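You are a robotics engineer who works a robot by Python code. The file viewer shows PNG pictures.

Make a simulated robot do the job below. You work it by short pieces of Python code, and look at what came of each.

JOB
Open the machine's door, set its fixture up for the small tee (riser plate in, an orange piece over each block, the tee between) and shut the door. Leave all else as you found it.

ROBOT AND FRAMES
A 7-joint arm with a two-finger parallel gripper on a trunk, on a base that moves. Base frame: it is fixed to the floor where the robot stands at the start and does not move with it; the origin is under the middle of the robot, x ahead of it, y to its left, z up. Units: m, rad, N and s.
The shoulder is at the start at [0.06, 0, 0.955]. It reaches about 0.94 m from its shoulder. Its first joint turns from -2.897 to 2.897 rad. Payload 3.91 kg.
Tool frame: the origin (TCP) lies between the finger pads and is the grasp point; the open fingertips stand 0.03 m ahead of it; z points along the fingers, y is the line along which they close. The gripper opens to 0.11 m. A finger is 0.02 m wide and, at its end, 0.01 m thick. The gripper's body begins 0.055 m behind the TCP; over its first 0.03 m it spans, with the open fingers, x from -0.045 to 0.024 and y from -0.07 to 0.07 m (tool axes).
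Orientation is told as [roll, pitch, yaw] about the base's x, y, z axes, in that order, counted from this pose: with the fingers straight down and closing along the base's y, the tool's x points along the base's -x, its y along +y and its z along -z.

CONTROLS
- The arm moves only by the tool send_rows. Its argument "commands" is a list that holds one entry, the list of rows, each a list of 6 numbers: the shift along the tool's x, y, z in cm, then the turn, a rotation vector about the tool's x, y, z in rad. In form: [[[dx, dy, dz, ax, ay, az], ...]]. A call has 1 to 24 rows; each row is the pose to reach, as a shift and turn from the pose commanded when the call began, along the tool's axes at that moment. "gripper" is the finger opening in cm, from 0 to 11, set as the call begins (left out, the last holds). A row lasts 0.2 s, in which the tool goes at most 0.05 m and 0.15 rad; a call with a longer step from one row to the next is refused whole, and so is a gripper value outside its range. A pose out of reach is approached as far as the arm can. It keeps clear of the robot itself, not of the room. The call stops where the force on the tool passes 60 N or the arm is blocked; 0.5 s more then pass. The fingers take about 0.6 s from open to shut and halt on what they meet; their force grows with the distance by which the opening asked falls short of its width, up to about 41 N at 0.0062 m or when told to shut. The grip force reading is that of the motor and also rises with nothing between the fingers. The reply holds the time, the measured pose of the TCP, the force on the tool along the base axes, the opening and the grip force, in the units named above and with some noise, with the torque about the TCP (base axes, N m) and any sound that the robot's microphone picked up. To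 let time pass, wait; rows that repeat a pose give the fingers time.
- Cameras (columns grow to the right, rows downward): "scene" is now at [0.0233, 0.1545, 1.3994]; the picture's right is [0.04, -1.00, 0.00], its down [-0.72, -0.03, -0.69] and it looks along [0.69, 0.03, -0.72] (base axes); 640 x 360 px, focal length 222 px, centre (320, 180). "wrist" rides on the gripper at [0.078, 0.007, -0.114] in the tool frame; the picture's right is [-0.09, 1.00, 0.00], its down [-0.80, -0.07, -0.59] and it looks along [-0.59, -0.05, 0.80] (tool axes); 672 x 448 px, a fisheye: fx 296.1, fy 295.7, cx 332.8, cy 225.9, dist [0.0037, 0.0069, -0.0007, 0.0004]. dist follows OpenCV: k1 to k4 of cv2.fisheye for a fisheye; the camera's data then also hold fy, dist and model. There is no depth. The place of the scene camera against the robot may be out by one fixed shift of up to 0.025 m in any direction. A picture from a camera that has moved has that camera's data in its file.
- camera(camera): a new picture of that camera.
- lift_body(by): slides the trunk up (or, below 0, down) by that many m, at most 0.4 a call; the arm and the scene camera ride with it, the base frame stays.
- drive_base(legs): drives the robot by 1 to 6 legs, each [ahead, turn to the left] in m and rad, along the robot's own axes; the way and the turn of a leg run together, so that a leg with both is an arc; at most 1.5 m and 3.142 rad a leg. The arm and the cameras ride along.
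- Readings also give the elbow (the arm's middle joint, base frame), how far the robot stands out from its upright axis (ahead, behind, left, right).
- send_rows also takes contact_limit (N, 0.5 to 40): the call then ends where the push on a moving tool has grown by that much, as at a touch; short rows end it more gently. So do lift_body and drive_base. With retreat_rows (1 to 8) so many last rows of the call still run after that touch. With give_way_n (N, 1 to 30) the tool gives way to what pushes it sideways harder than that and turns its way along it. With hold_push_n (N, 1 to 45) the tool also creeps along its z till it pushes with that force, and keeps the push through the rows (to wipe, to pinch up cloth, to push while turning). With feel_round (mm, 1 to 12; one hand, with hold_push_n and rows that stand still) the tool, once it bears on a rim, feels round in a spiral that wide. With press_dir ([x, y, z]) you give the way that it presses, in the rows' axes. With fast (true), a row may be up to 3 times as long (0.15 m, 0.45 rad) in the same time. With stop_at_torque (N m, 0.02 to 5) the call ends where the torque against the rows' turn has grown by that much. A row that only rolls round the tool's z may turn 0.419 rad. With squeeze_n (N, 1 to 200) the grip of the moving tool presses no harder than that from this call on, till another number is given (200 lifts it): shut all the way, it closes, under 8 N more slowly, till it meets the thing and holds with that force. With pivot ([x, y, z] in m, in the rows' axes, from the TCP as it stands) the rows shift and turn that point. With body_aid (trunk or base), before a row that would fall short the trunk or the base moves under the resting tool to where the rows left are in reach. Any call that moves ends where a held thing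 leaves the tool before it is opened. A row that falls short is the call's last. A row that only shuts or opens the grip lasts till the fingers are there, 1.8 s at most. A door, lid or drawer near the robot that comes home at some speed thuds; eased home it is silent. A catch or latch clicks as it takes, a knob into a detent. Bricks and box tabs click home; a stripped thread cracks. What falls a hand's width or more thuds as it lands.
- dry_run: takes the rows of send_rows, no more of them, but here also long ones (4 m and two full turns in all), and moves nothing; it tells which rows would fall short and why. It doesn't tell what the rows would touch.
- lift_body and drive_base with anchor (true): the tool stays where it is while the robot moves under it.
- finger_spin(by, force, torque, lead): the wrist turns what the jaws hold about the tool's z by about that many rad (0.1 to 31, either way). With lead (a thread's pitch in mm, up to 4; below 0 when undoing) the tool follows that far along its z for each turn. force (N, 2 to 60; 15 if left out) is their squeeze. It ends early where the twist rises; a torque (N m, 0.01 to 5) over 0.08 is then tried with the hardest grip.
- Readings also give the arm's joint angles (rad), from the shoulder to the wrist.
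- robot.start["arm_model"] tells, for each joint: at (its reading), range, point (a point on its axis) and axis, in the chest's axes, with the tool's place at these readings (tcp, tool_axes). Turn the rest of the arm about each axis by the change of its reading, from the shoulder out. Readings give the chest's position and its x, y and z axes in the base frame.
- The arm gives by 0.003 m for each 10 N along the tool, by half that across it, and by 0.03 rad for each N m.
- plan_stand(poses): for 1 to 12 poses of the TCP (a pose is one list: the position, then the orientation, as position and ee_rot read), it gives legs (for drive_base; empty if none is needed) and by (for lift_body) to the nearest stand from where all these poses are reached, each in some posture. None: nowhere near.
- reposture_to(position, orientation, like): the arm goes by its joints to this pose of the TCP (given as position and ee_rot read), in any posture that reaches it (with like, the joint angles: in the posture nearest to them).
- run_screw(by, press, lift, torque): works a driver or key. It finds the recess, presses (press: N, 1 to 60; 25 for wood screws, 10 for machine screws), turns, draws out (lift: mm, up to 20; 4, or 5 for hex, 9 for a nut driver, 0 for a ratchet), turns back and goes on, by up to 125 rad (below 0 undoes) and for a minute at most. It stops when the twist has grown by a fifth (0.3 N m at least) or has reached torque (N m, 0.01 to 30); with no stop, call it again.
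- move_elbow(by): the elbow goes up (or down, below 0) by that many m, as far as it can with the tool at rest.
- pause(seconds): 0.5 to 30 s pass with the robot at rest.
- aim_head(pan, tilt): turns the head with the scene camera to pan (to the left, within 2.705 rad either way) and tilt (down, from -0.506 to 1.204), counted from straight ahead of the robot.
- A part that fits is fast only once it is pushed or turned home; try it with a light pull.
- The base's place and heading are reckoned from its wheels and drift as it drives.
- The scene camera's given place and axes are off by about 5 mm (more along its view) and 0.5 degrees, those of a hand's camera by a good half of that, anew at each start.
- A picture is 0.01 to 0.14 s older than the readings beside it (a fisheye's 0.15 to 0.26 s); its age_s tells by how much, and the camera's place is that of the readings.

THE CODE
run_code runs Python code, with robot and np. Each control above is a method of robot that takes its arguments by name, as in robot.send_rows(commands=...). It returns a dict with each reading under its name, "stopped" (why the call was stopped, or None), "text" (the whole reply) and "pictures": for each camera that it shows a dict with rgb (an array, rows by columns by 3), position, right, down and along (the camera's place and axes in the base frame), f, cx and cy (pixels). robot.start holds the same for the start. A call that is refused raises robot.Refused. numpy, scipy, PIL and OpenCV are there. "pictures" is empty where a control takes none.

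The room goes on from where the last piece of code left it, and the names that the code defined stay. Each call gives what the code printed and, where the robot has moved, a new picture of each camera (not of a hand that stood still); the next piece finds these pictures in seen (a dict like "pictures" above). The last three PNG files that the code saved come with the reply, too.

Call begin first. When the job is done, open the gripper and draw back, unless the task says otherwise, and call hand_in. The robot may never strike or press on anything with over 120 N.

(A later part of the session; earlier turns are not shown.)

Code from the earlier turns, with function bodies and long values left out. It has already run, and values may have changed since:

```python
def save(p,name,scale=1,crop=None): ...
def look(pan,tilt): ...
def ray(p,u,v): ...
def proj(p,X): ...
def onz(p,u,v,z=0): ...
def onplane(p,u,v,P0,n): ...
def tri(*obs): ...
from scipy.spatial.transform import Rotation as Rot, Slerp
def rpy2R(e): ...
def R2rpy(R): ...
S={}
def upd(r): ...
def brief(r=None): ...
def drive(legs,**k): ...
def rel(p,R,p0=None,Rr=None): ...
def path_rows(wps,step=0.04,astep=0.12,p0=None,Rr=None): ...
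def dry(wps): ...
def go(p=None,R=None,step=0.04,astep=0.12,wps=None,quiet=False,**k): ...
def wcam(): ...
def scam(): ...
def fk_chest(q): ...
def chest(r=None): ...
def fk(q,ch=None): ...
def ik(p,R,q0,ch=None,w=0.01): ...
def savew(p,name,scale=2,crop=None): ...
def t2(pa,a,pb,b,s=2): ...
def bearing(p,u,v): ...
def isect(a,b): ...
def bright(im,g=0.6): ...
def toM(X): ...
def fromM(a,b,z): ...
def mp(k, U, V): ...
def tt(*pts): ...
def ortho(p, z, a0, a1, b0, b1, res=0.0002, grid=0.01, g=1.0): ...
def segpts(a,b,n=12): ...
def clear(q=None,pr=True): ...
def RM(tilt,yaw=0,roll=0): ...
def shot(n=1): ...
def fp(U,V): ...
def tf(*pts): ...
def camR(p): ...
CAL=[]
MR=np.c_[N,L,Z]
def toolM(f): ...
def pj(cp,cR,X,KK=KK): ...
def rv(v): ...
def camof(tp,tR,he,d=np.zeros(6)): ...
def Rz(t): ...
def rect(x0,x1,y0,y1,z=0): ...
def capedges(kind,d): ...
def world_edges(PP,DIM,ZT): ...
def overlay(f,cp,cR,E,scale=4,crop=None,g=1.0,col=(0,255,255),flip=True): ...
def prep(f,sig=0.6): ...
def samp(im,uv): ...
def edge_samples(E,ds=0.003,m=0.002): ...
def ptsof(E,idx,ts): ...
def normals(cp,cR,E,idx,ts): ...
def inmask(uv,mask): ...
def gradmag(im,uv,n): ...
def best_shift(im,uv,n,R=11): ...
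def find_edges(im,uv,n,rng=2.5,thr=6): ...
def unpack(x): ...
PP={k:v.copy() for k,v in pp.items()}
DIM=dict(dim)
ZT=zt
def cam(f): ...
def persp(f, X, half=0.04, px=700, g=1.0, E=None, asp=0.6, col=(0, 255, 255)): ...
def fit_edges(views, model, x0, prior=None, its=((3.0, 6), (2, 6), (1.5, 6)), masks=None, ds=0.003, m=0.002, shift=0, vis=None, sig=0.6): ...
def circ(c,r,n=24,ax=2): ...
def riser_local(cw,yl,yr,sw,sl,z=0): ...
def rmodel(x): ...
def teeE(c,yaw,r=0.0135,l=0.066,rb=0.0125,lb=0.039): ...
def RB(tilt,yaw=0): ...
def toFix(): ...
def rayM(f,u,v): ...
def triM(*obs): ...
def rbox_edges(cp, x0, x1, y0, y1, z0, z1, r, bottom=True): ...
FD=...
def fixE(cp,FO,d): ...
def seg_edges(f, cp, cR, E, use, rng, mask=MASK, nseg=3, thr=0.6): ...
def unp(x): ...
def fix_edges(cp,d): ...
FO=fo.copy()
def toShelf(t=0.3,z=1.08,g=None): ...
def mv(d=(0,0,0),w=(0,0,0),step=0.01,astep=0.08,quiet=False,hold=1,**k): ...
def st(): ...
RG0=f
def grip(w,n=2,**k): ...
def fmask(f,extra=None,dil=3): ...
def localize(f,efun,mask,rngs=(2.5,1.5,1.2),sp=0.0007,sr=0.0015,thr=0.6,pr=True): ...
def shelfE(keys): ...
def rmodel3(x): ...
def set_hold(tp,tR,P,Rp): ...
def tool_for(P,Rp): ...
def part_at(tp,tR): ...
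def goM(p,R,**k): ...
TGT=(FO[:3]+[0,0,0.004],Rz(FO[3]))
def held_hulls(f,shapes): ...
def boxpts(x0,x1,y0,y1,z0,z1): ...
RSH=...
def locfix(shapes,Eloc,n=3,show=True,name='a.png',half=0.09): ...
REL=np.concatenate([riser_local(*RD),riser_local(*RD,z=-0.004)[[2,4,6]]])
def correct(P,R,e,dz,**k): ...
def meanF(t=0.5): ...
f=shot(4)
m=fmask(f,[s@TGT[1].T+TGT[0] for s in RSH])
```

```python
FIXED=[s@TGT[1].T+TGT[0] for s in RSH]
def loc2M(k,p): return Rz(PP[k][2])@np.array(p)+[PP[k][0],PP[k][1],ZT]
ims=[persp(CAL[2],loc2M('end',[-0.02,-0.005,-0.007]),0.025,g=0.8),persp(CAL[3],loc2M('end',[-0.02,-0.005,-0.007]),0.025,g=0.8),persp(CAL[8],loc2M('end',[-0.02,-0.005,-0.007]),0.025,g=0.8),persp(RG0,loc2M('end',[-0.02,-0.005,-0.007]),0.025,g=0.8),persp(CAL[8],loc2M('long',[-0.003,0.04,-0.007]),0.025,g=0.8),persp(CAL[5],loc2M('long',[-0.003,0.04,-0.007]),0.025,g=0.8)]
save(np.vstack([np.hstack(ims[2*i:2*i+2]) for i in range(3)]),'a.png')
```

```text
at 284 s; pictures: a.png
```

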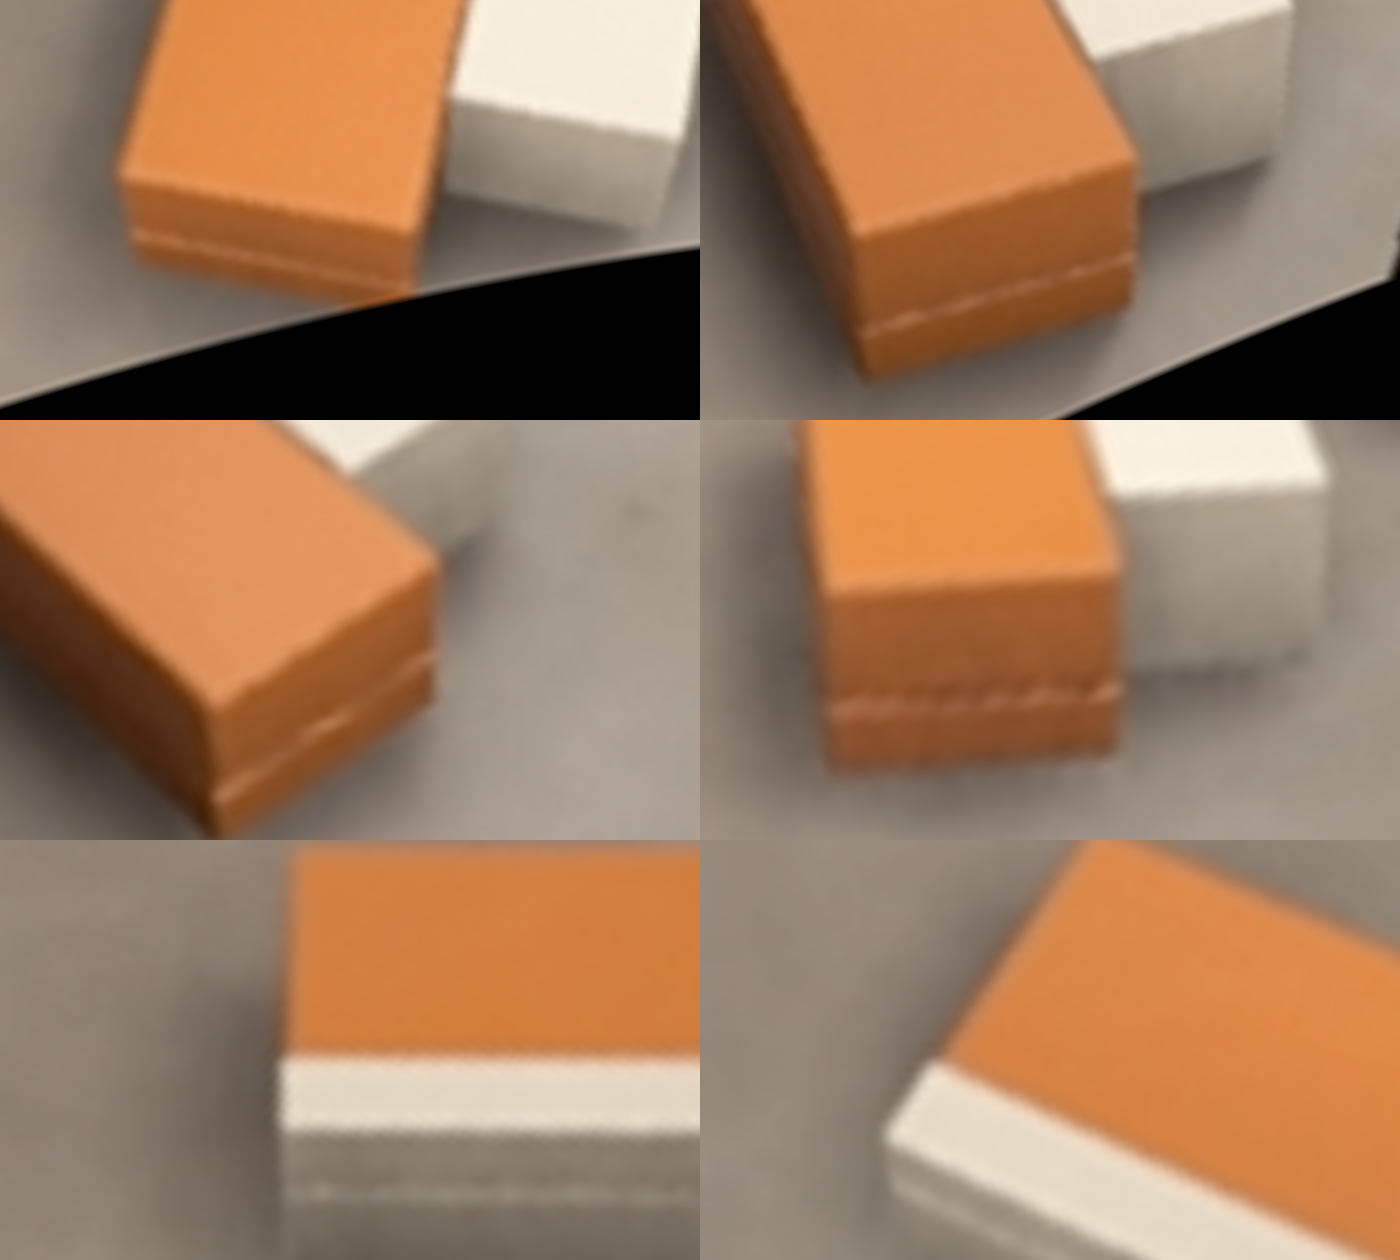

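```python
ZS=0.9216
def RMm(t,yaw=0): return MR.T@RM(t,yaw)
def grasp_pose(k,apex_xy,t,hz=0.003,dyaw=0):
    R=RMm(t,PP[k][2]+dyaw); A=loc2M(k,[apex_xy[0],apex_xy[1],0]); A[2]=ZS+hz
    return A-R@np.array([0.01,0,0.03]),R
ON=['long','L','R','end']
def locshelf(n=2):
    f=shot(n); localize(f,shelfE(ON),fmask(f),sp=0.0006); S['f']=f; return f
def servo(p,R,**k):
    tp,tR=S['f']['tool']; return mv(p-tp,Rot.from_matrix(R@tR.T).as_rotvec(),**k)
def fingerE(tp,tR,w):
    E=[]
    for s in(1,-1):
        c=[(0.01,s*w/2,-0.02),(0.01,s*w/2,0.03),(-0.01,s*w/2,0.03),(-0.01,s*w/2,-0.02)]; E+=[(c[i],c[i+1]) for i in range(3)]
    return np.array(E)@tR.T+tp
go(fromM(0.1,-0.25,1.15),RM(0.5),quiet=True)
toShelf(0.6,g=10.6)
gp,gR=grasp_pose('long',(-0.005,0),0.72); print(gp)
goM(gp+[0,0,0.035],gR,quiet=True); st(); clear()
f=locshelf()
save(persp(f,loc2M('long',[0,0,0]),0.08,px=1100,E=[(world_edges(PP,DIM,ZT),(0,255,255)),(fingerE(*f['tool'],0.106),(255,255,0))]),'a.png')
```

```text
clear {'door': (0.211, 'wrist'), 'handle': (0.383, 'fore2'), 'pad': (0.657, 'upper'), 'mount': (0.682, 'upper'), 'jamb': (0.517, 'upper'), 'shelf': (0.15, 'wrist'), 'hose': (0.652, 'upper')} tcpM [-0.1709 -0.8007  1.0816] elbowM [-0.5764 -0.6397  1.1327]
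[-0.0803 -0.8656  0.9537]
t 291.5 tcpM [ -80.1 -865.7  990.6] FM [ 0.3 -0.3  0. ] TM [-0.03 -0.   -0.02] w 0.1061 gf 0.0 []
   clear {'door': (0.128, 'wrist'), 'handle': (0.453, 'fore2'), 'pad': (0.658, 'upper'), 'mount': (0.683, 'upper'), 'jamb': (0.517, 'upper'), 'shelf': (0.053, 'wrist'), 'hose': (0.653, 'upper')} tcpM [-0.0801 -0.8657  0.9906] elbowM [-0.5078 -0.6899  1.1127]
loc n 27 rms 0.29 d [-0.11 -0.59 -0.03 -0.16  0.49 -0.54] sd [0.24 0.15 0.18]
at 292 s; pictures: scene, wrist, a.png
```

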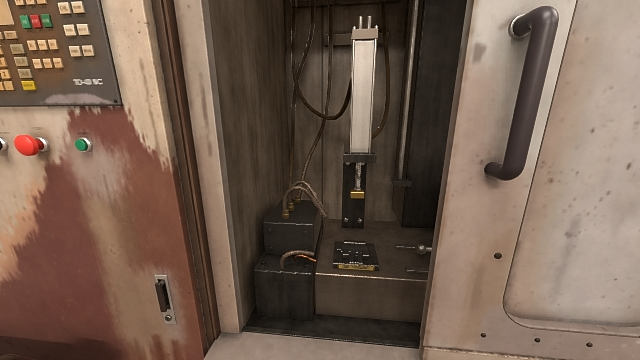

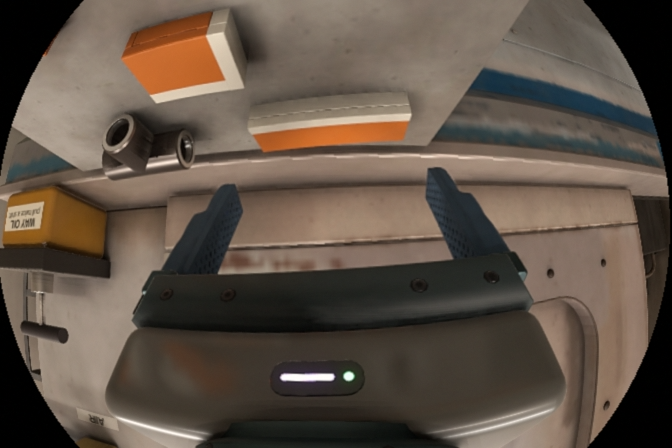

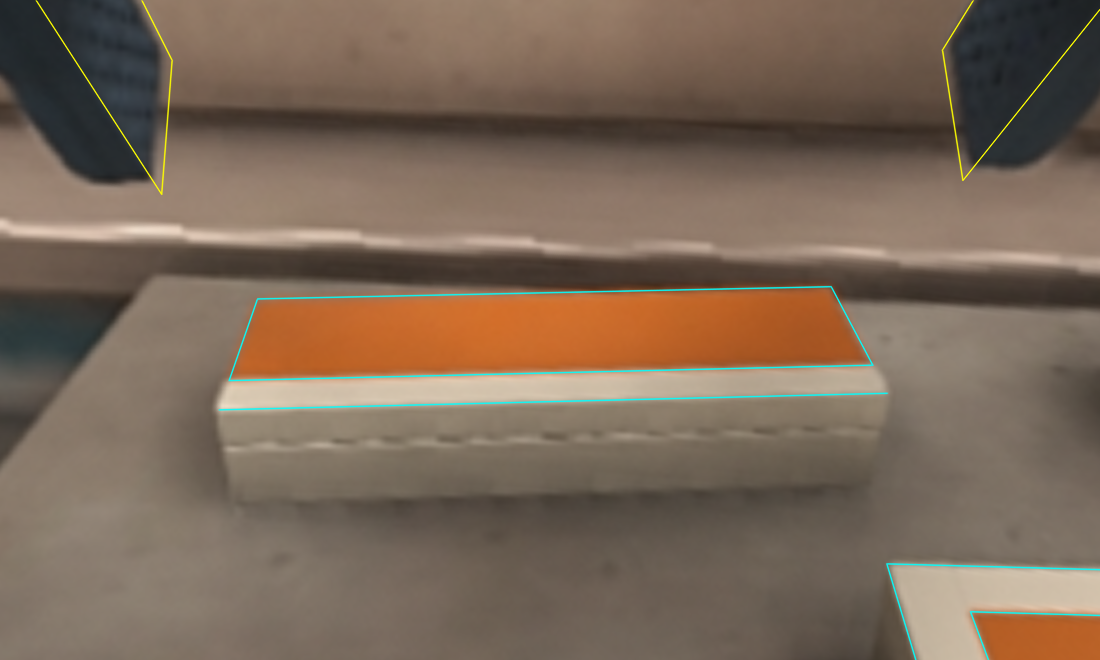

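```python
gp,gR=grasp_pose('long',(-0.005,0),0.72,hz=0.002)
servo(gp+[0,0,0.008],gR,contact_limit=5,step=0.005); f=locshelf()
r=servo(gp,gR,contact_limit=5,step=0.003); f=locshelf(); print((f['tool'][0]-gp)*1000); f0=f
save(persp(f,loc2M('long',[0,0,0]),0.08,px=1100,asp=0.4,E=[(world_edges(PP,DIM,ZT),(0,255,255)),(fingerE(*f['tool'],0.106),(255,255,0))]),'a.png')
```

```text
t 294.0 tcpM [ -81.5 -864.6  961.1] FM [-0.1  0.8 -0.6] TM [ 0.   -0.01 -0.05] w 0.1061 gf 0.0 []
loc n 27 rms 0.41 d [ 0.7   0.37 -0.68 -0.73  0.45 -0.19] sd [0.35 0.14 0.15]
t 295.4 tcpM [ -80.8 -865.5  952.6] FM [ 0.1 -0.4 -0.2] TM [-0.01  0.03  0.  ] w 0.1061 gf 0.0 []
loc n 27 rms 0.42 d [ 0.07  0.46 -0.06 -0.48 -0.59 -0.55] sd [0.32 0.14 0.13]
[-0.2095  0.0614 -0.3773]
at 296 s; pictures: scene, wrist, a.png
```

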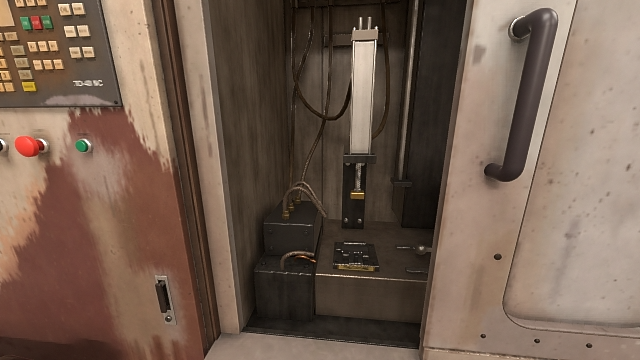

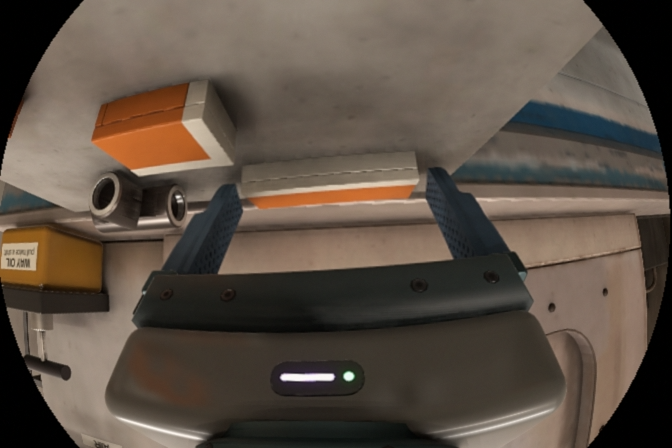

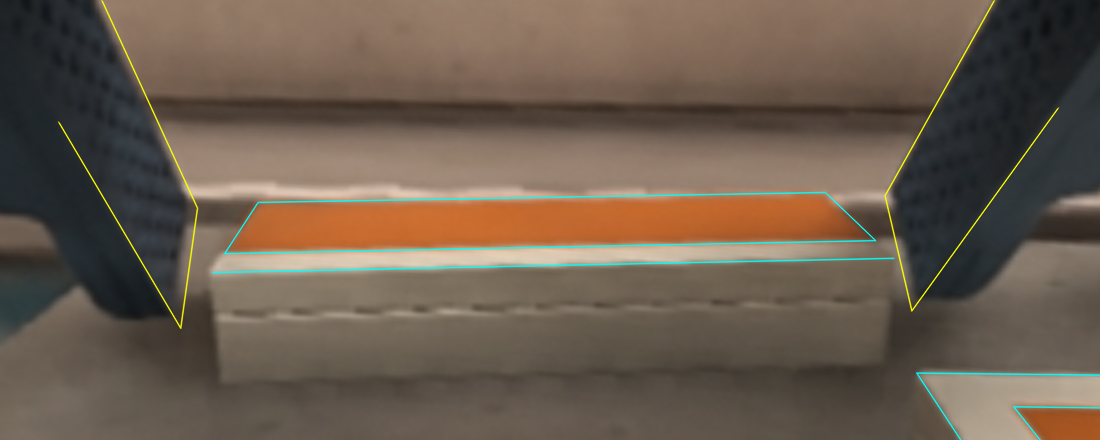

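```python
def cap_sil(k):
    # further edges of a cap that the low view shows: near vertical corners and the near foot line
    d=DIM; H=0.015
    if k=='long': x=-d['lw']/2-d['s']; y0,y1=-d['ll']/2,d['ll']/2
    if k=='R': x=-d['cl']/2; y0,y1=-d['cw']/2,d['cw']/2+d['s']
    if k=='L': x=-d['cl']/2; y0,y1=-d['cw']/2-d['s'],d['cw']/2
    if k=='end': x=-d['el']/2; y0,y1=-d['ew']/2,d['ew']/2
    return np.array([((x,y0,0),(x,y0,-H)),((x,y1,0),(x,y1,-H)),((x,y0,-H),(x,y1,-H))],float)
def capE(k): return np.concatenate([capedges(k,DIM),cap_sil(k)])
def measure_hold(k,n=3,show=True):
    f=shot(n); m=fmask(f,dil=2); others=[o for o in ON if o!=k]
    tp,tR=localize(f,shelfE(others+[k]),m,sp=0.0005); S['f']=f
    model=lambda x: capedges(k,DIM)@Rz(x[2]).T+[x[0],x[1],ZT]
    x,sd,c=fit_edges([f],model,PP[k],masks=[m],its=((2,5),(1.5,5),(1.2,5)),prior=[0.0007,0.001,0.02],ds=0.002,m=0.001)
    print('part moved by',np.round((x-PP[k])*1000,2),'sd',np.round(sd*1000,2),c)
    set_hold(tp,tR,[x[0],x[1],ZT],Rz(x[2])); print('hold',np.round(S['hold'][0]*1000,2))
    if show: save(persp(f,loc2M(k,[0,0,-0.005]),0.06,px=1100,asp=0.45,E=capE(k)@Rz(x[2]).T+[x[0],x[1],ZT]),'a.png')
    return f
grip(9.1,1); grip(0,3)
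fa=measure_hold('long')
mv([0,0,0.03],step=0.005); fb=shot(3)
P,R=part_at(*toolM(fb)); save(persp(fb,P+[0,0,-0.005],0.06,px=1100,asp=0.45,E=capE('long')@R.T+P),'b.png'); st()
```

```text
t 296.5 tcpM [ -81.1 -865.5  952.7] FM [-0.4 -0.3 -0.2] TM [ 0.03 -0.04  0.02] w 0.091 gf 0.0 ['mean force: [0.25, 0.15, 0.17]']
t 297.5 tcpM [ -81.2 -865.8  952.6] FM [-0.3 -0.   0. ] TM [ 0.   -0.01  0.01] w 0.0881 gf 40.4 ['mean force: [0.06, 0.14, 0.21]']
loc n 26 rms 0.45 d [ 0.03 -0.1   0.06 -0.3   0.05  0.08] sd [0.37 0.17 0.15]
part moved by [ 0.04  0.41 -0.85] sd [0.12 0.2  4.75] (np.float64(0.139), 131)
hold [-3.12  0.39 23.63]
t 299.6 tcpM [ -80.7 -866.3  982.8] FM [-0.1 -0.  -0.6] TM [-0.02  0.01 -0.01] w 0.0881 gf 41.1 []
t 300.1 tcpM [ -81.  -866.4  983.2] FM [-0.3  0.8 -0.2] TM [-0.03 -0.    0.04] w 0.0881 gf 40.5 ['mean force: [-0.33, 0.09, -0.57]']
at 300 s; pictures: scene, wrist, a.png, b.png
```

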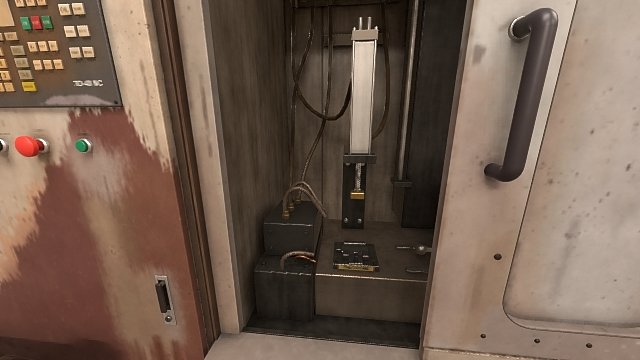

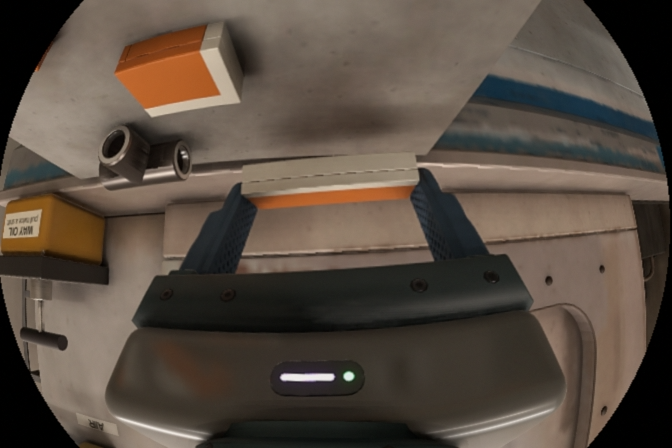

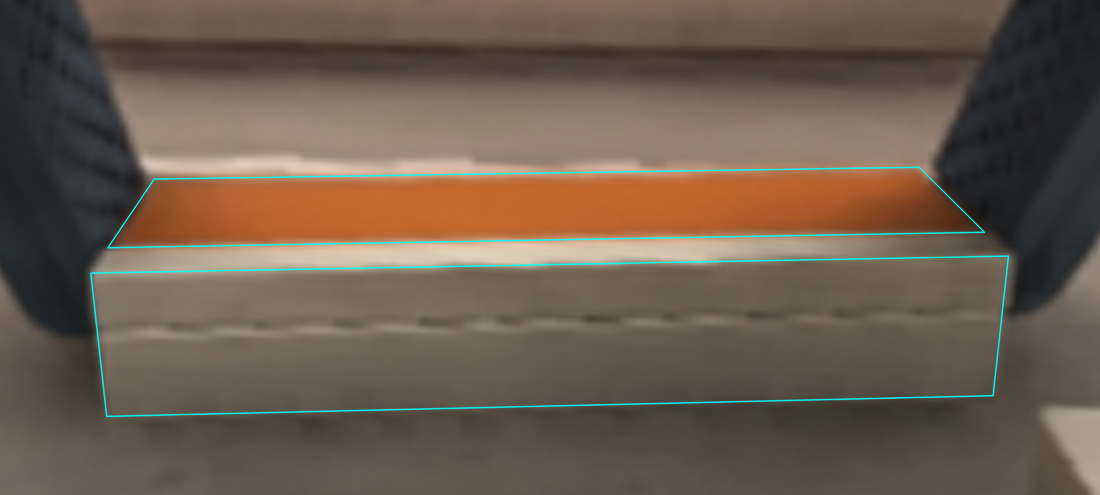

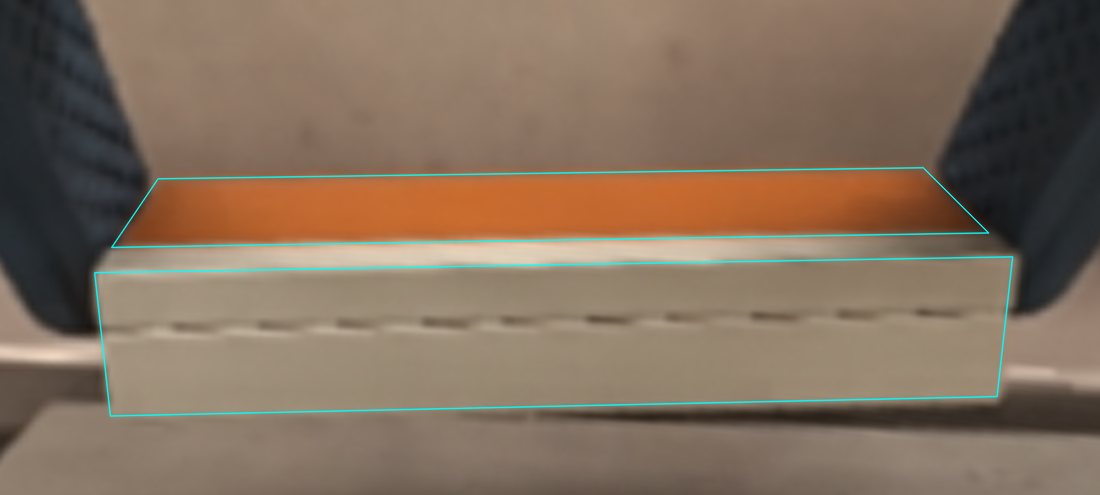

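```python
ON.remove('long')
ZC=0.021
def fixpt(x,y,z): return FO[:3]+Rz(FO[3])@np.array([x,y,z])
def caphull(k):
    E=capedges(k,DIM).reshape(-1,3); return [np.concatenate([E,E-[0,0,0.015]])]
TGT=(fixpt(0.0326,0,ZC),Rz(FO[3])); SHP=caphull('long'); EL=capE('long')
p1,R1=tool_for(TGT[0]+[0,0,0.028],TGT[1]); print(p1); Rw=MR@R1
go(wps=[(fromM(-0.12,-0.85,1.08),Rw),(fromM(-0.12,-0.55,1.13),Rw),(fromM(-0.08,-0.25,1.13),Rw),(fromM(0.15,-0.25,1.125),Rw)],step=0.035,quiet=True); st(); clear()
go(fromM(0.27,-0.25,1.115),Rw,step=0.02,quiet=True); st(); clear()
P,R,e=locfix(SHP,EL)
```

```text
[ 0.3502 -0.2498  1.1053]
t 307.4 tcpM [ 148.2 -248.8 1122.3] FM [-0.2 -0.4 -0.6] TM [-0.04  0.01 -0.02] w 0.0881 gf 41.0 []
   clear {'door': (0.098, 'fore2'), 'handle': (0.143, 'fore2'), 'pad': (0.184, 'wrist'), 'mount': (0.221, 'wrist'), 'jamb': (0.262, 'fore2'), 'shelf': (0.362, 'upper'), 'hose': (0.19, 'wrist')} tcpM [ 0.1482 -0.2488  1.1223] elbowM [-0.3131 -0.3487  1.362 ]
t 309.2 tcpM [ 272.5 -251.7 1116. ] FM [ 0.3 -0.8 -0.2] TM [ 0.01 -0.02  0.  ] w 0.0881 gf 40.6 []
   clear {'door': (0.08, 'fore2'), 'handle': (0.118, 'fore'), 'pad': (0.071, 'wrist'), 'mount': (0.128, 'fore2'), 'jamb': (0.26, 'fore2'), 'shelf': (0.363, 'upper'), 'hose': (0.087, 'wrist')} tcpM [ 0.2725 -0.2517  1.116 ] elbowM [-0.2046 -0.3052  1.3273]
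loc n 31 rms 0.35 d [ 0.26  0.26 -0.06 -0.64 -0.92  0.29] sd [0.18 0.21 0.15]
part-target mm [-77.71  -1.35  39.16] rot to go mrad [2.  0.5 3.9]
at 310 s; pictures: scene, wrist, a.png
```

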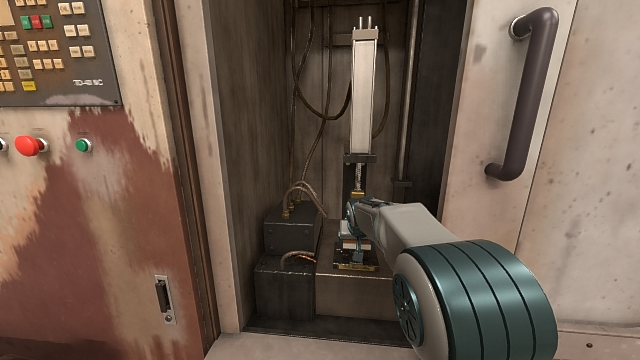

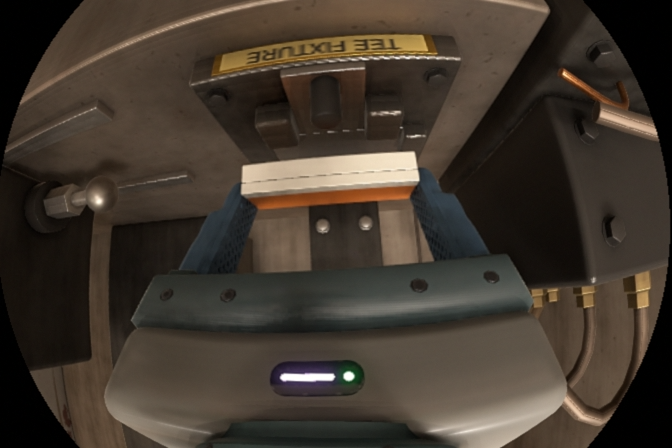

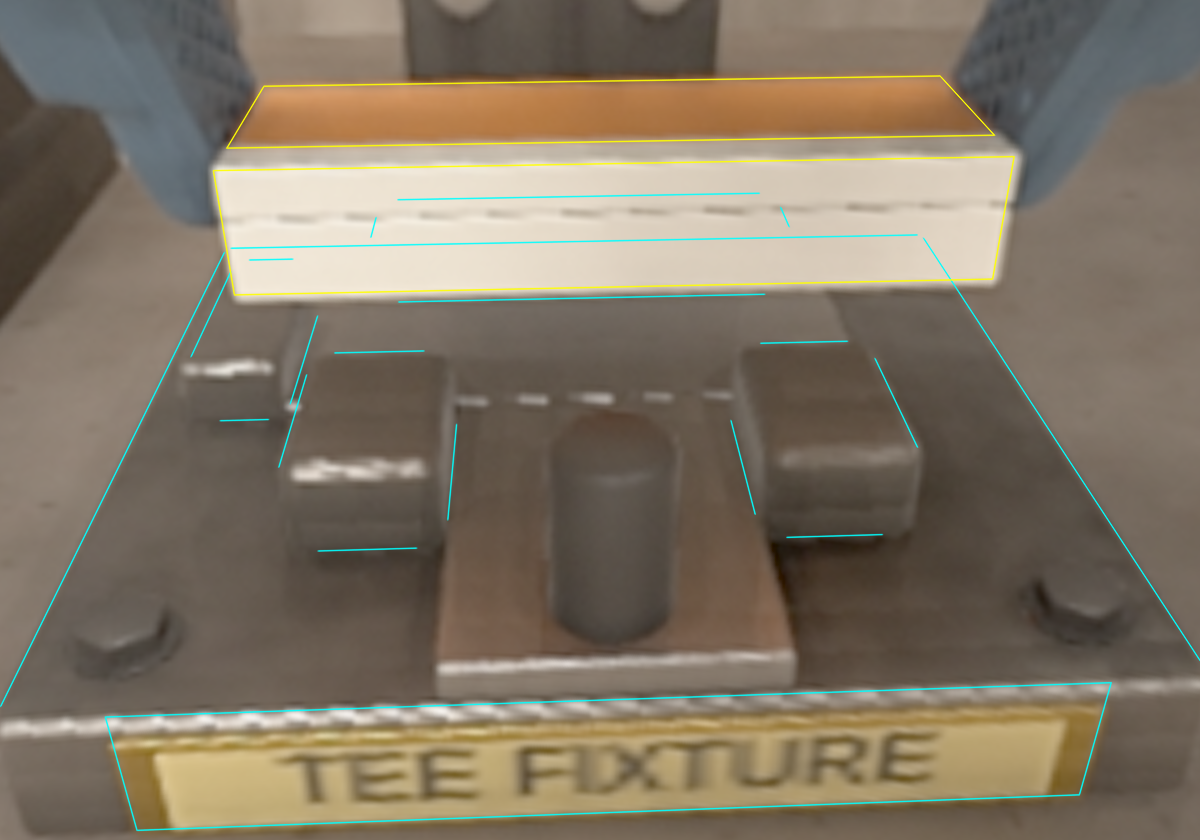

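```python
r=correct(P,R,e,0.02,step=0.005,contact_limit=5); clear()
P,R,e=locfix(SHP,EL,show=False)
r=correct(P,R,e,0.0135,step=0.003,contact_limit=4)
P,R,e=locfix(SHP,EL)
```

```text
t 313.6 tcpM [ 349.3 -250.1 1096.1] FM [-0.1  0.3  0.2] TM [-0.04  0.02  0.  ] w 0.0881 gf 41.1 []
   clear {'door': (0.067, 'fore'), 'handle': (0.123, 'fore'), 'pad': (0.026, 'wrist'), 'mount': (0.087, 'fore2'), 'jamb': (0.259, 'fore2'), 'shelf': (0.363, 'upper'), 'hose': (0.05, 'wrist')} tcpM [ 0.3493 -0.2501  1.0961] elbowM [-0.1321 -0.2963  1.2834]
loc n 27 rms 0.19 d [ 0.05  0.81 -0.21  0.1  -0.78  0.39] sd [0.16 0.16 0.08]
part-target mm [-0.99  1.11 19.19] rot to go mrad [ 2.   0.6 -4.6]
t 314.9 tcpM [ 351.1 -251.2 1090.3] FM [ 0.   0.5 -0.9] TM [0.01 0.01 0.05] w 0.0881 gf 40.7 []
loc n 18 rms 0.16 d [-0.44  0.45  0.6   0.03 -0.24 -0.85] sd [0.15 0.17 0.09]
part-target mm [ 0.69 -0.63 13.74] rot to go mrad [-7.3 -1.9  4.9]
at 315 s; pictures: scene, wrist, a.png
```

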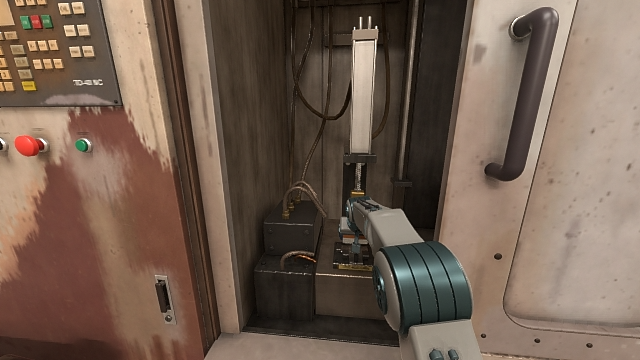

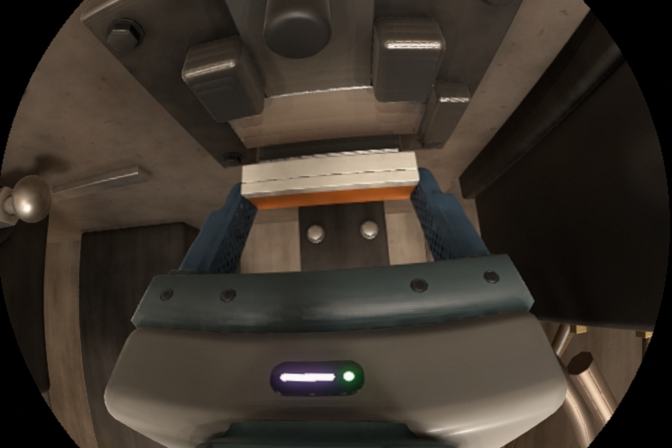

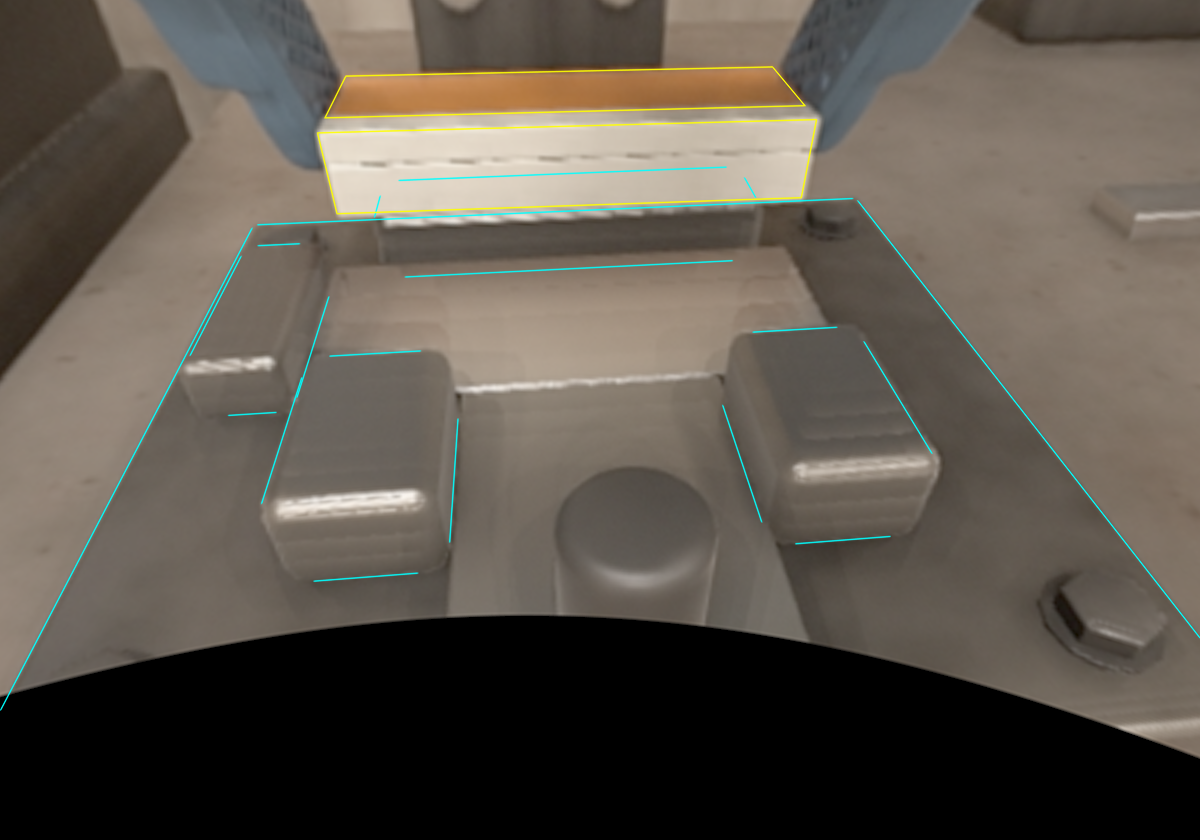

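```python
def trim(dz,off=(0,0),tol=0.00035,n=5,gain=0.6,**k):
    global P,R,e
    for i in range(n):
        tp,tR=S['f']['tool']; P,R=part_at(tp,tR); err=TGT[0]+[off[0],off[1],dz]-P; e=Rot.from_matrix(TGT[1]@R.T).as_rotvec()
        if np.abs(err[:2]).max()<tol and abs(e[2])<0.005 and np.abs(e).max()<0.009 and abs(err[2])<0.001: print('trimmed'); return
        w=e*gain; d=err*[gain,gain,1 if abs(err[2])>0.002 else gain]-np.cross(w,P-tp)
        r=mv(d,w,step=0.003,quiet=True,hold=0,**k); P,R,e=locfix(SHP,EL,n=2,show=False)
        if r['stopped']: print(r['stopped']); return
def descend(dz,off=(0,0),lim=4,gain=0.5):
    global P,R,e
    tp,tR=S['f']['tool']; P,R=part_at(tp,tR); err=TGT[0]+[off[0],off[1],dz]-P
    r=mv(err*[gain,gain,1],step=0.001,contact_limit=lim,hold=0); P,R,e=locfix(SHP,EL,n=2); print('F',np.round(meanF(),1)); return r
trim(0.0125,(-0.0003,0),contact_limit=4)
r=descend(0.006,(-0.0003,0))
```

```text
loc n 18 rms 0.23 d [-0.04 -0.06 -0.83 -0.08  0.21 -1.12] sd [0.15 0.17 0.1 ]
part-target mm [-0.08 -0.56 13.  ] rot to go mrad [ 2.  -1.  -3.3]
loc n 19 rms 0.34 d [-0.01 -0.09 -1.   -0.23  0.38 -1.39] sd [0.15 0.18 0.1 ]
part-target mm [ 0.14 -0.47 12.53] rot to go mrad [ 2.1 -1.1 -3.1]
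loc n 19 rms 0.25 d [-0.01  0.48 -0.43 -0.33 -0.44 -0.41] sd [0.16 0.18 0.09]
part-target mm [ 0.1   1.   12.35] rot to go mrad [ 3.4 -1.6  4.8]
loc n 19 rms 0.26 d [-0.05  0.01 -0.67 -0.47 -0.04 -0.61] sd [0.15 0.18 0.09]
part-target mm [-0.62  0.14 12.64] rot to go mrad [-5.7 -1.9  4.5]
trimmed
t 321.7 tcpM [ 349.9 -248.8 1088.9] FM [0.2 0.  0.1] TM [-0.01 -0.    0.  ] w 0.0881 gf 41.1 ["stopped in row 7: the force on the tool changed by as much as was asked; the commanded pose now lies on the row's line, as far along as the tool got"]
loc n 18 rms 0.15 d [-0.43 -0.21 -0.73 -0.07 -0.03 -1.14] sd [0.15 0.17 0.09]
part-target mm [-1.03  0.32 12.3 ] rot to go mrad [-6.6 -1.7  4.6]
F [-0.6 -0.2 -0.4]
at 323 s; pictures: scene, wrist, a.png
```

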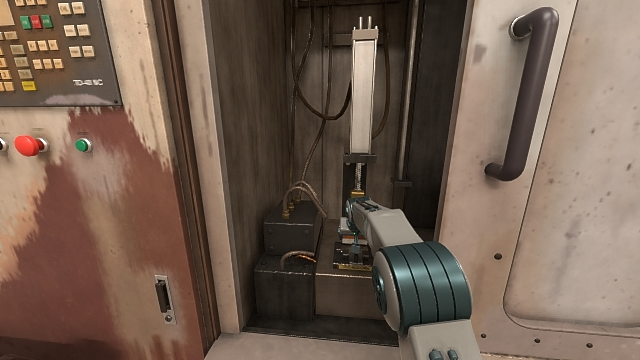

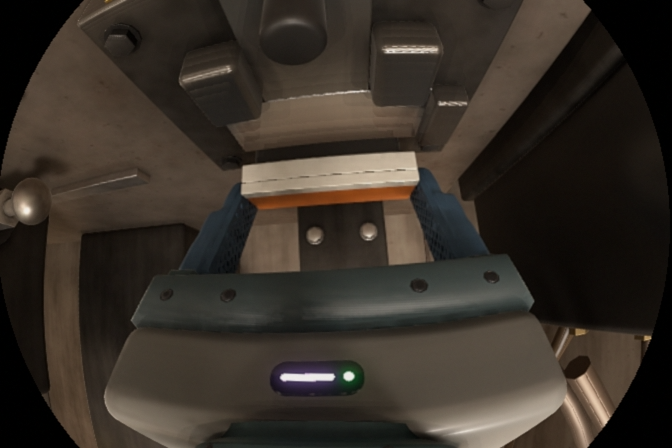

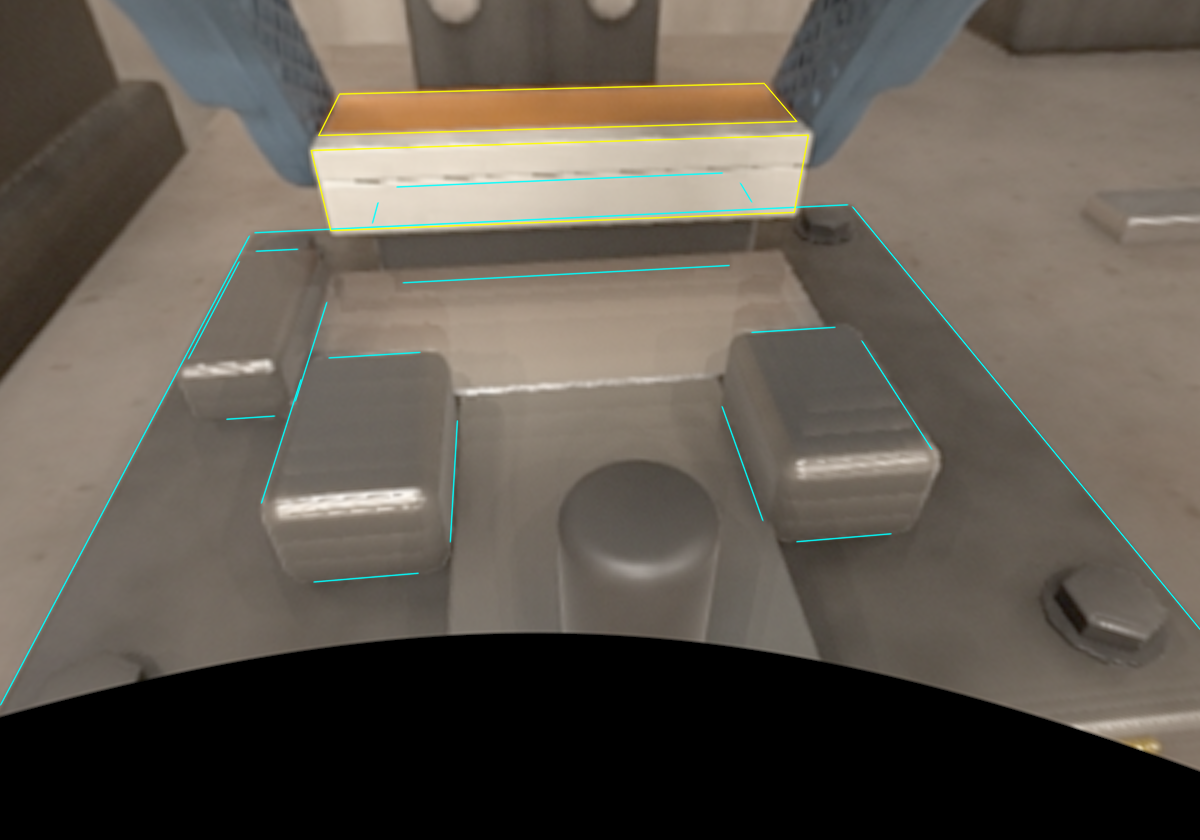

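```python
def meanFT(n=3):
    Fs=[];Ts=[]
    for i in range(n): Fs.append(meanF()); Ts.append(MR.T@np.array(S['r']['ft_torque']))
    return np.mean(Fs,0),np.mean(Ts,0)
F0,T0=meanFT(4); print(F0,T0)
def where(F,T,F0,T0,zb=-0.015):
    tp,tR=S['f']['tool']; P,R=part_at(tp,tR); dF=F-F0; dT=T-T0; rz=P[2]+zb-tp[2]
    rx=(rz*dF[0]-dT[1])/dF[2]; ry=(dT[0]+rz*dF[1])/dF[2]
    return np.round((tp[:2]+[rx,ry]-P[:2])*1000,1)
for i in range(6):
    mv([0,0,-0.001],quiet=True,hold=0); F=meanF(); print(np.round(F,1))
    if F[2]>5: break
F,T=meanFT(4); P,R,e=locfix(SHP,EL,n=2); print(F,T,'contact at',where(F,T,F0,T0))
```

```text
[-0.1373  0.1338 -0.545 ] [-0.0052  0.002  -0.0075]
[ 0.7 -0.3 -0.1]
[ 0.4  0.  -0.1]
[ 1.2 -0.4  1.8]
[ 1.3 -0.4 -0.2]
[ 2.5 -0.5  0.4]
[ 2.7 -0.4  0.3]
loc n 19 rms 0.55 d [-0.24  0.98 -0.28 -0.2   0.92 -1.76] sd [0.18 0.21 0.13]
part-target mm [0.35 0.2  5.62] rot to go mrad [-4.4 -1.1  4.4]
[ 2.6617 -0.353   0.3875] [-0.0296 -0.1012  0.0625] contact at [  0.5 -10.5]
at 333 s; pictures: scene, wrist, a.png
```

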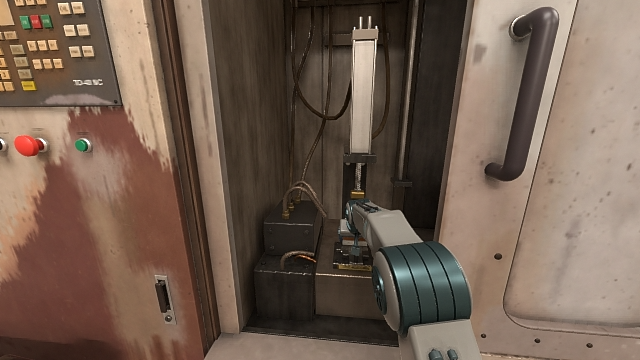

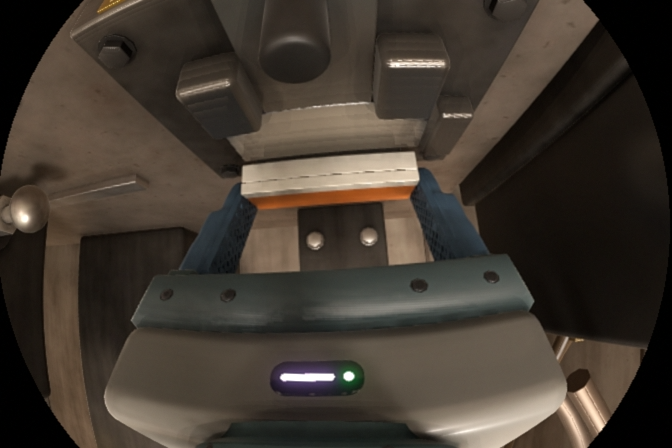

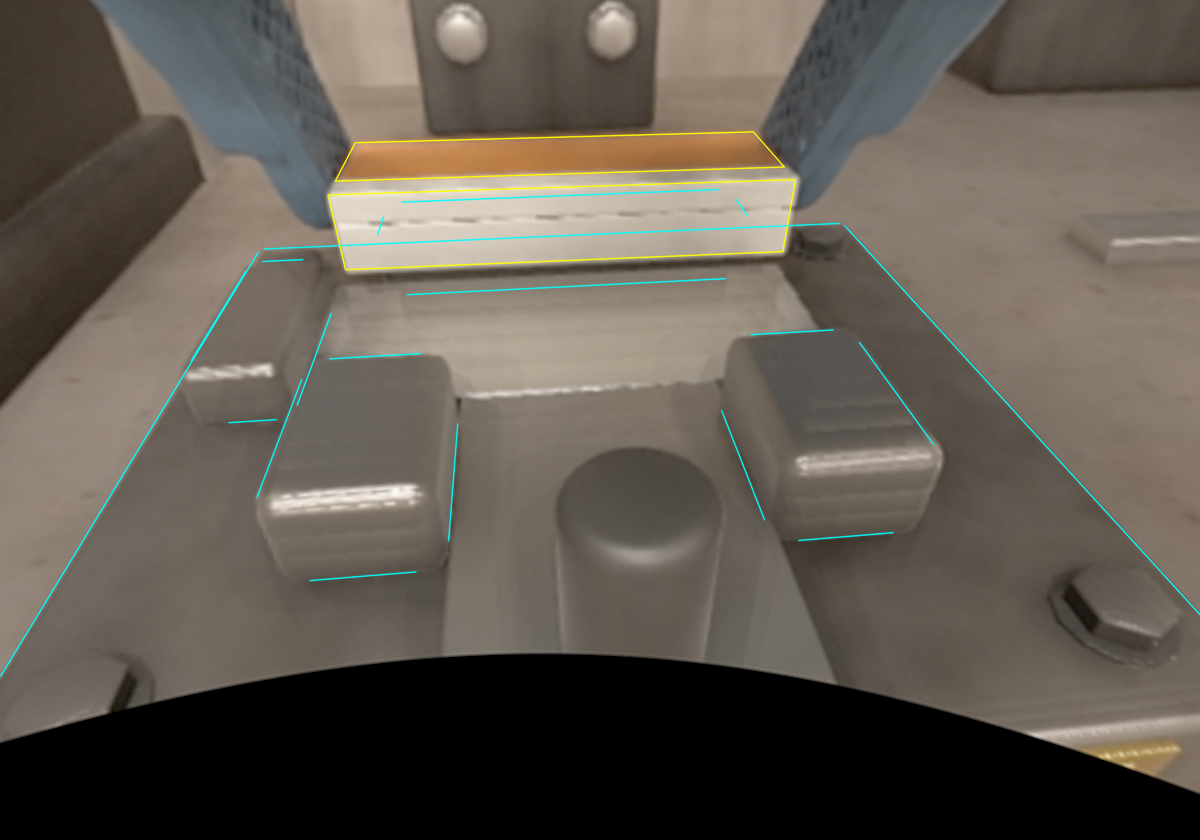

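```python
def seat(nmax=10,Fz=4,d0=(0,0)):
    if any(d0): mv([d0[0],d0[1],0],quiet=True,hold=0)
    F=meanF()
    for i in range(nmax):
        dF=F-F0; lat=np.where(np.abs(dF[:2])>1.5,np.clip(dF[:2]*0.0002,-0.0006,0.0006),0)
        mv([lat[0],lat[1],-0.001],quiet=True,hold=0); F=meanF(); print(np.round(F-F0,1),np.round(toM(S['p'])*1000,1))
        if F[2]-F0[2]>Fz: break
seat(d0=(0.0008,0))
P,R,e=locfix(SHP,EL,n=2)
```

```text
[ 0.3 -0.3  0.4] [ 351.3 -250.8 1083.3]
[ 0.2 -0.4 -0.2] [ 350.4 -249.6 1081.4]
[-0.   0.3 -0.1] [ 351.9 -249.2 1079. ]
[ 0.2  0.2 -0.1] [ 351.9 -249.2 1079.1]
[-0.3 -0.1 -0.1] [ 351.3 -249.5 1078.1]
[0.5 0.4 2.5] [ 351.3 -249.5 1077.6]
[ 2.  -0.   5.1] [ 349.8 -249.9 1077.6]
loc n 19 rms 0.53 d [-0.57  0.68  0.05 -3.24 -0.16 -0.73] sd [0.27 0.49 0.11]
part-target mm [-0.3   0.47  0.64] rot to go mrad [0.6 5.1 0.8]
at 341 s; pictures: scene, wrist, a.png
```

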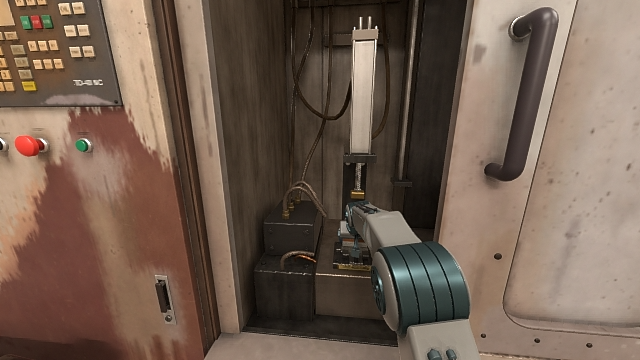

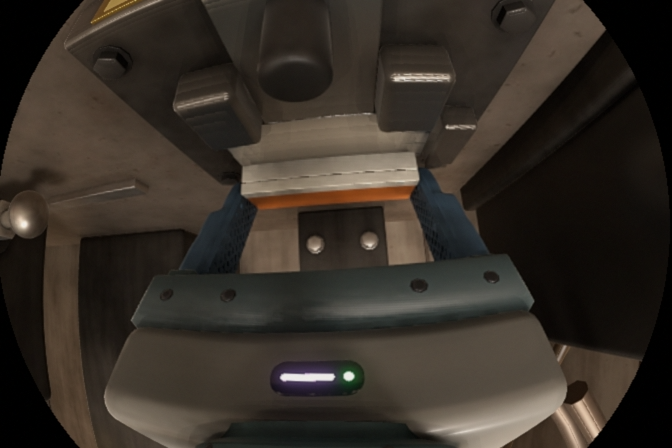

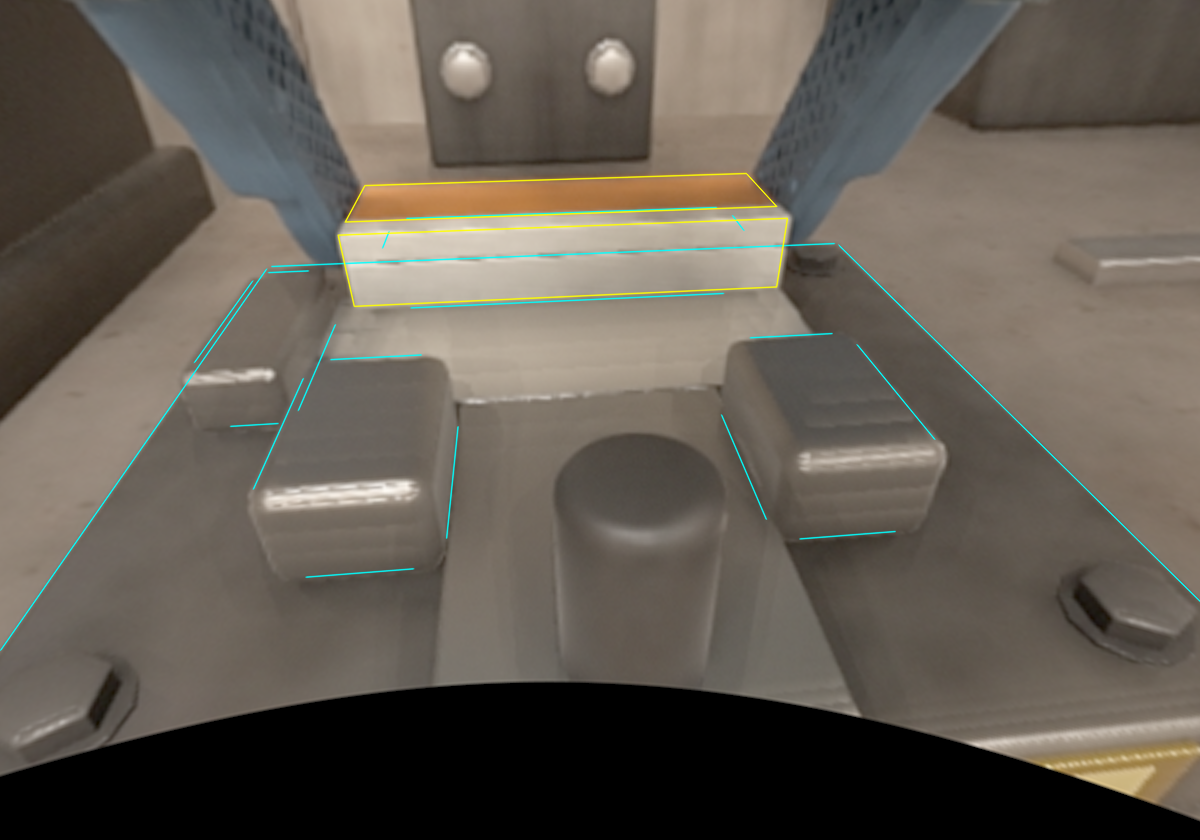

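```python
grip(9.7,2)
mv([-0.004,0,0.025],step=0.005,contact_limit=5)
PLACED={'long':(TGT[0]+[0.0003,0,0.0005],TGT[1])}
FIXED+= [s@TGT[1].T+TGT[0] for s in SHP]
def survey(name='a.png'):
    go(fromM(0.26,-0.25,1.13),RM(0.45),gripper=11,step=0.02,quiet=True); clear()
    f=shot(3); localize(f,lambda cp:fixE(cp,FO,FD),fmask(f,FIXED))
    E=np.concatenate([capE(k)@v[1].T+v[0] for k,v in PLACED.items()])
    save(persp(f,[0.32,-0.25,1.05],0.085,px=1200,asp=0.65,g=0.7,E=E),name); return f
f=survey()
```

```text
t 342.5 tcpM [ 351.3 -248.7 1081.4] FM [-0.3 -0.5 -0.6] TM [-0.02 -0.03  0.03] w 0.0968 gf 0.1 ['mean force: [0.16, -0.06, 0.0]']
t 344.1 tcpM [ 345.8 -249.9 1100.6] FM [-0.8  0.1  0. ] TM [ 0.05  0.04 -0.01] w 0.0968 gf 0.0 []
   clear {'door': (0.072, 'fore2'), 'handle': (0.105, 'fore'), 'pad': (0.052, 'wrist'), 'mount': (0.076, 'fore2'), 'jamb': (0.262, 'fore2'), 'shelf': (0.363, 'upper'), 'hose': (0.082, 'wrist')} tcpM [ 0.2616 -0.2506  1.1308] elbowM [-0.174  -0.3083  1.3127]
loc n 31 rms 0.21 d [-0.2   0.18 -0.5  -0.64 -0.05  0.24] sd [0.19 0.22 0.21]
at 347 s; pictures: scene, wrist, a.png
```

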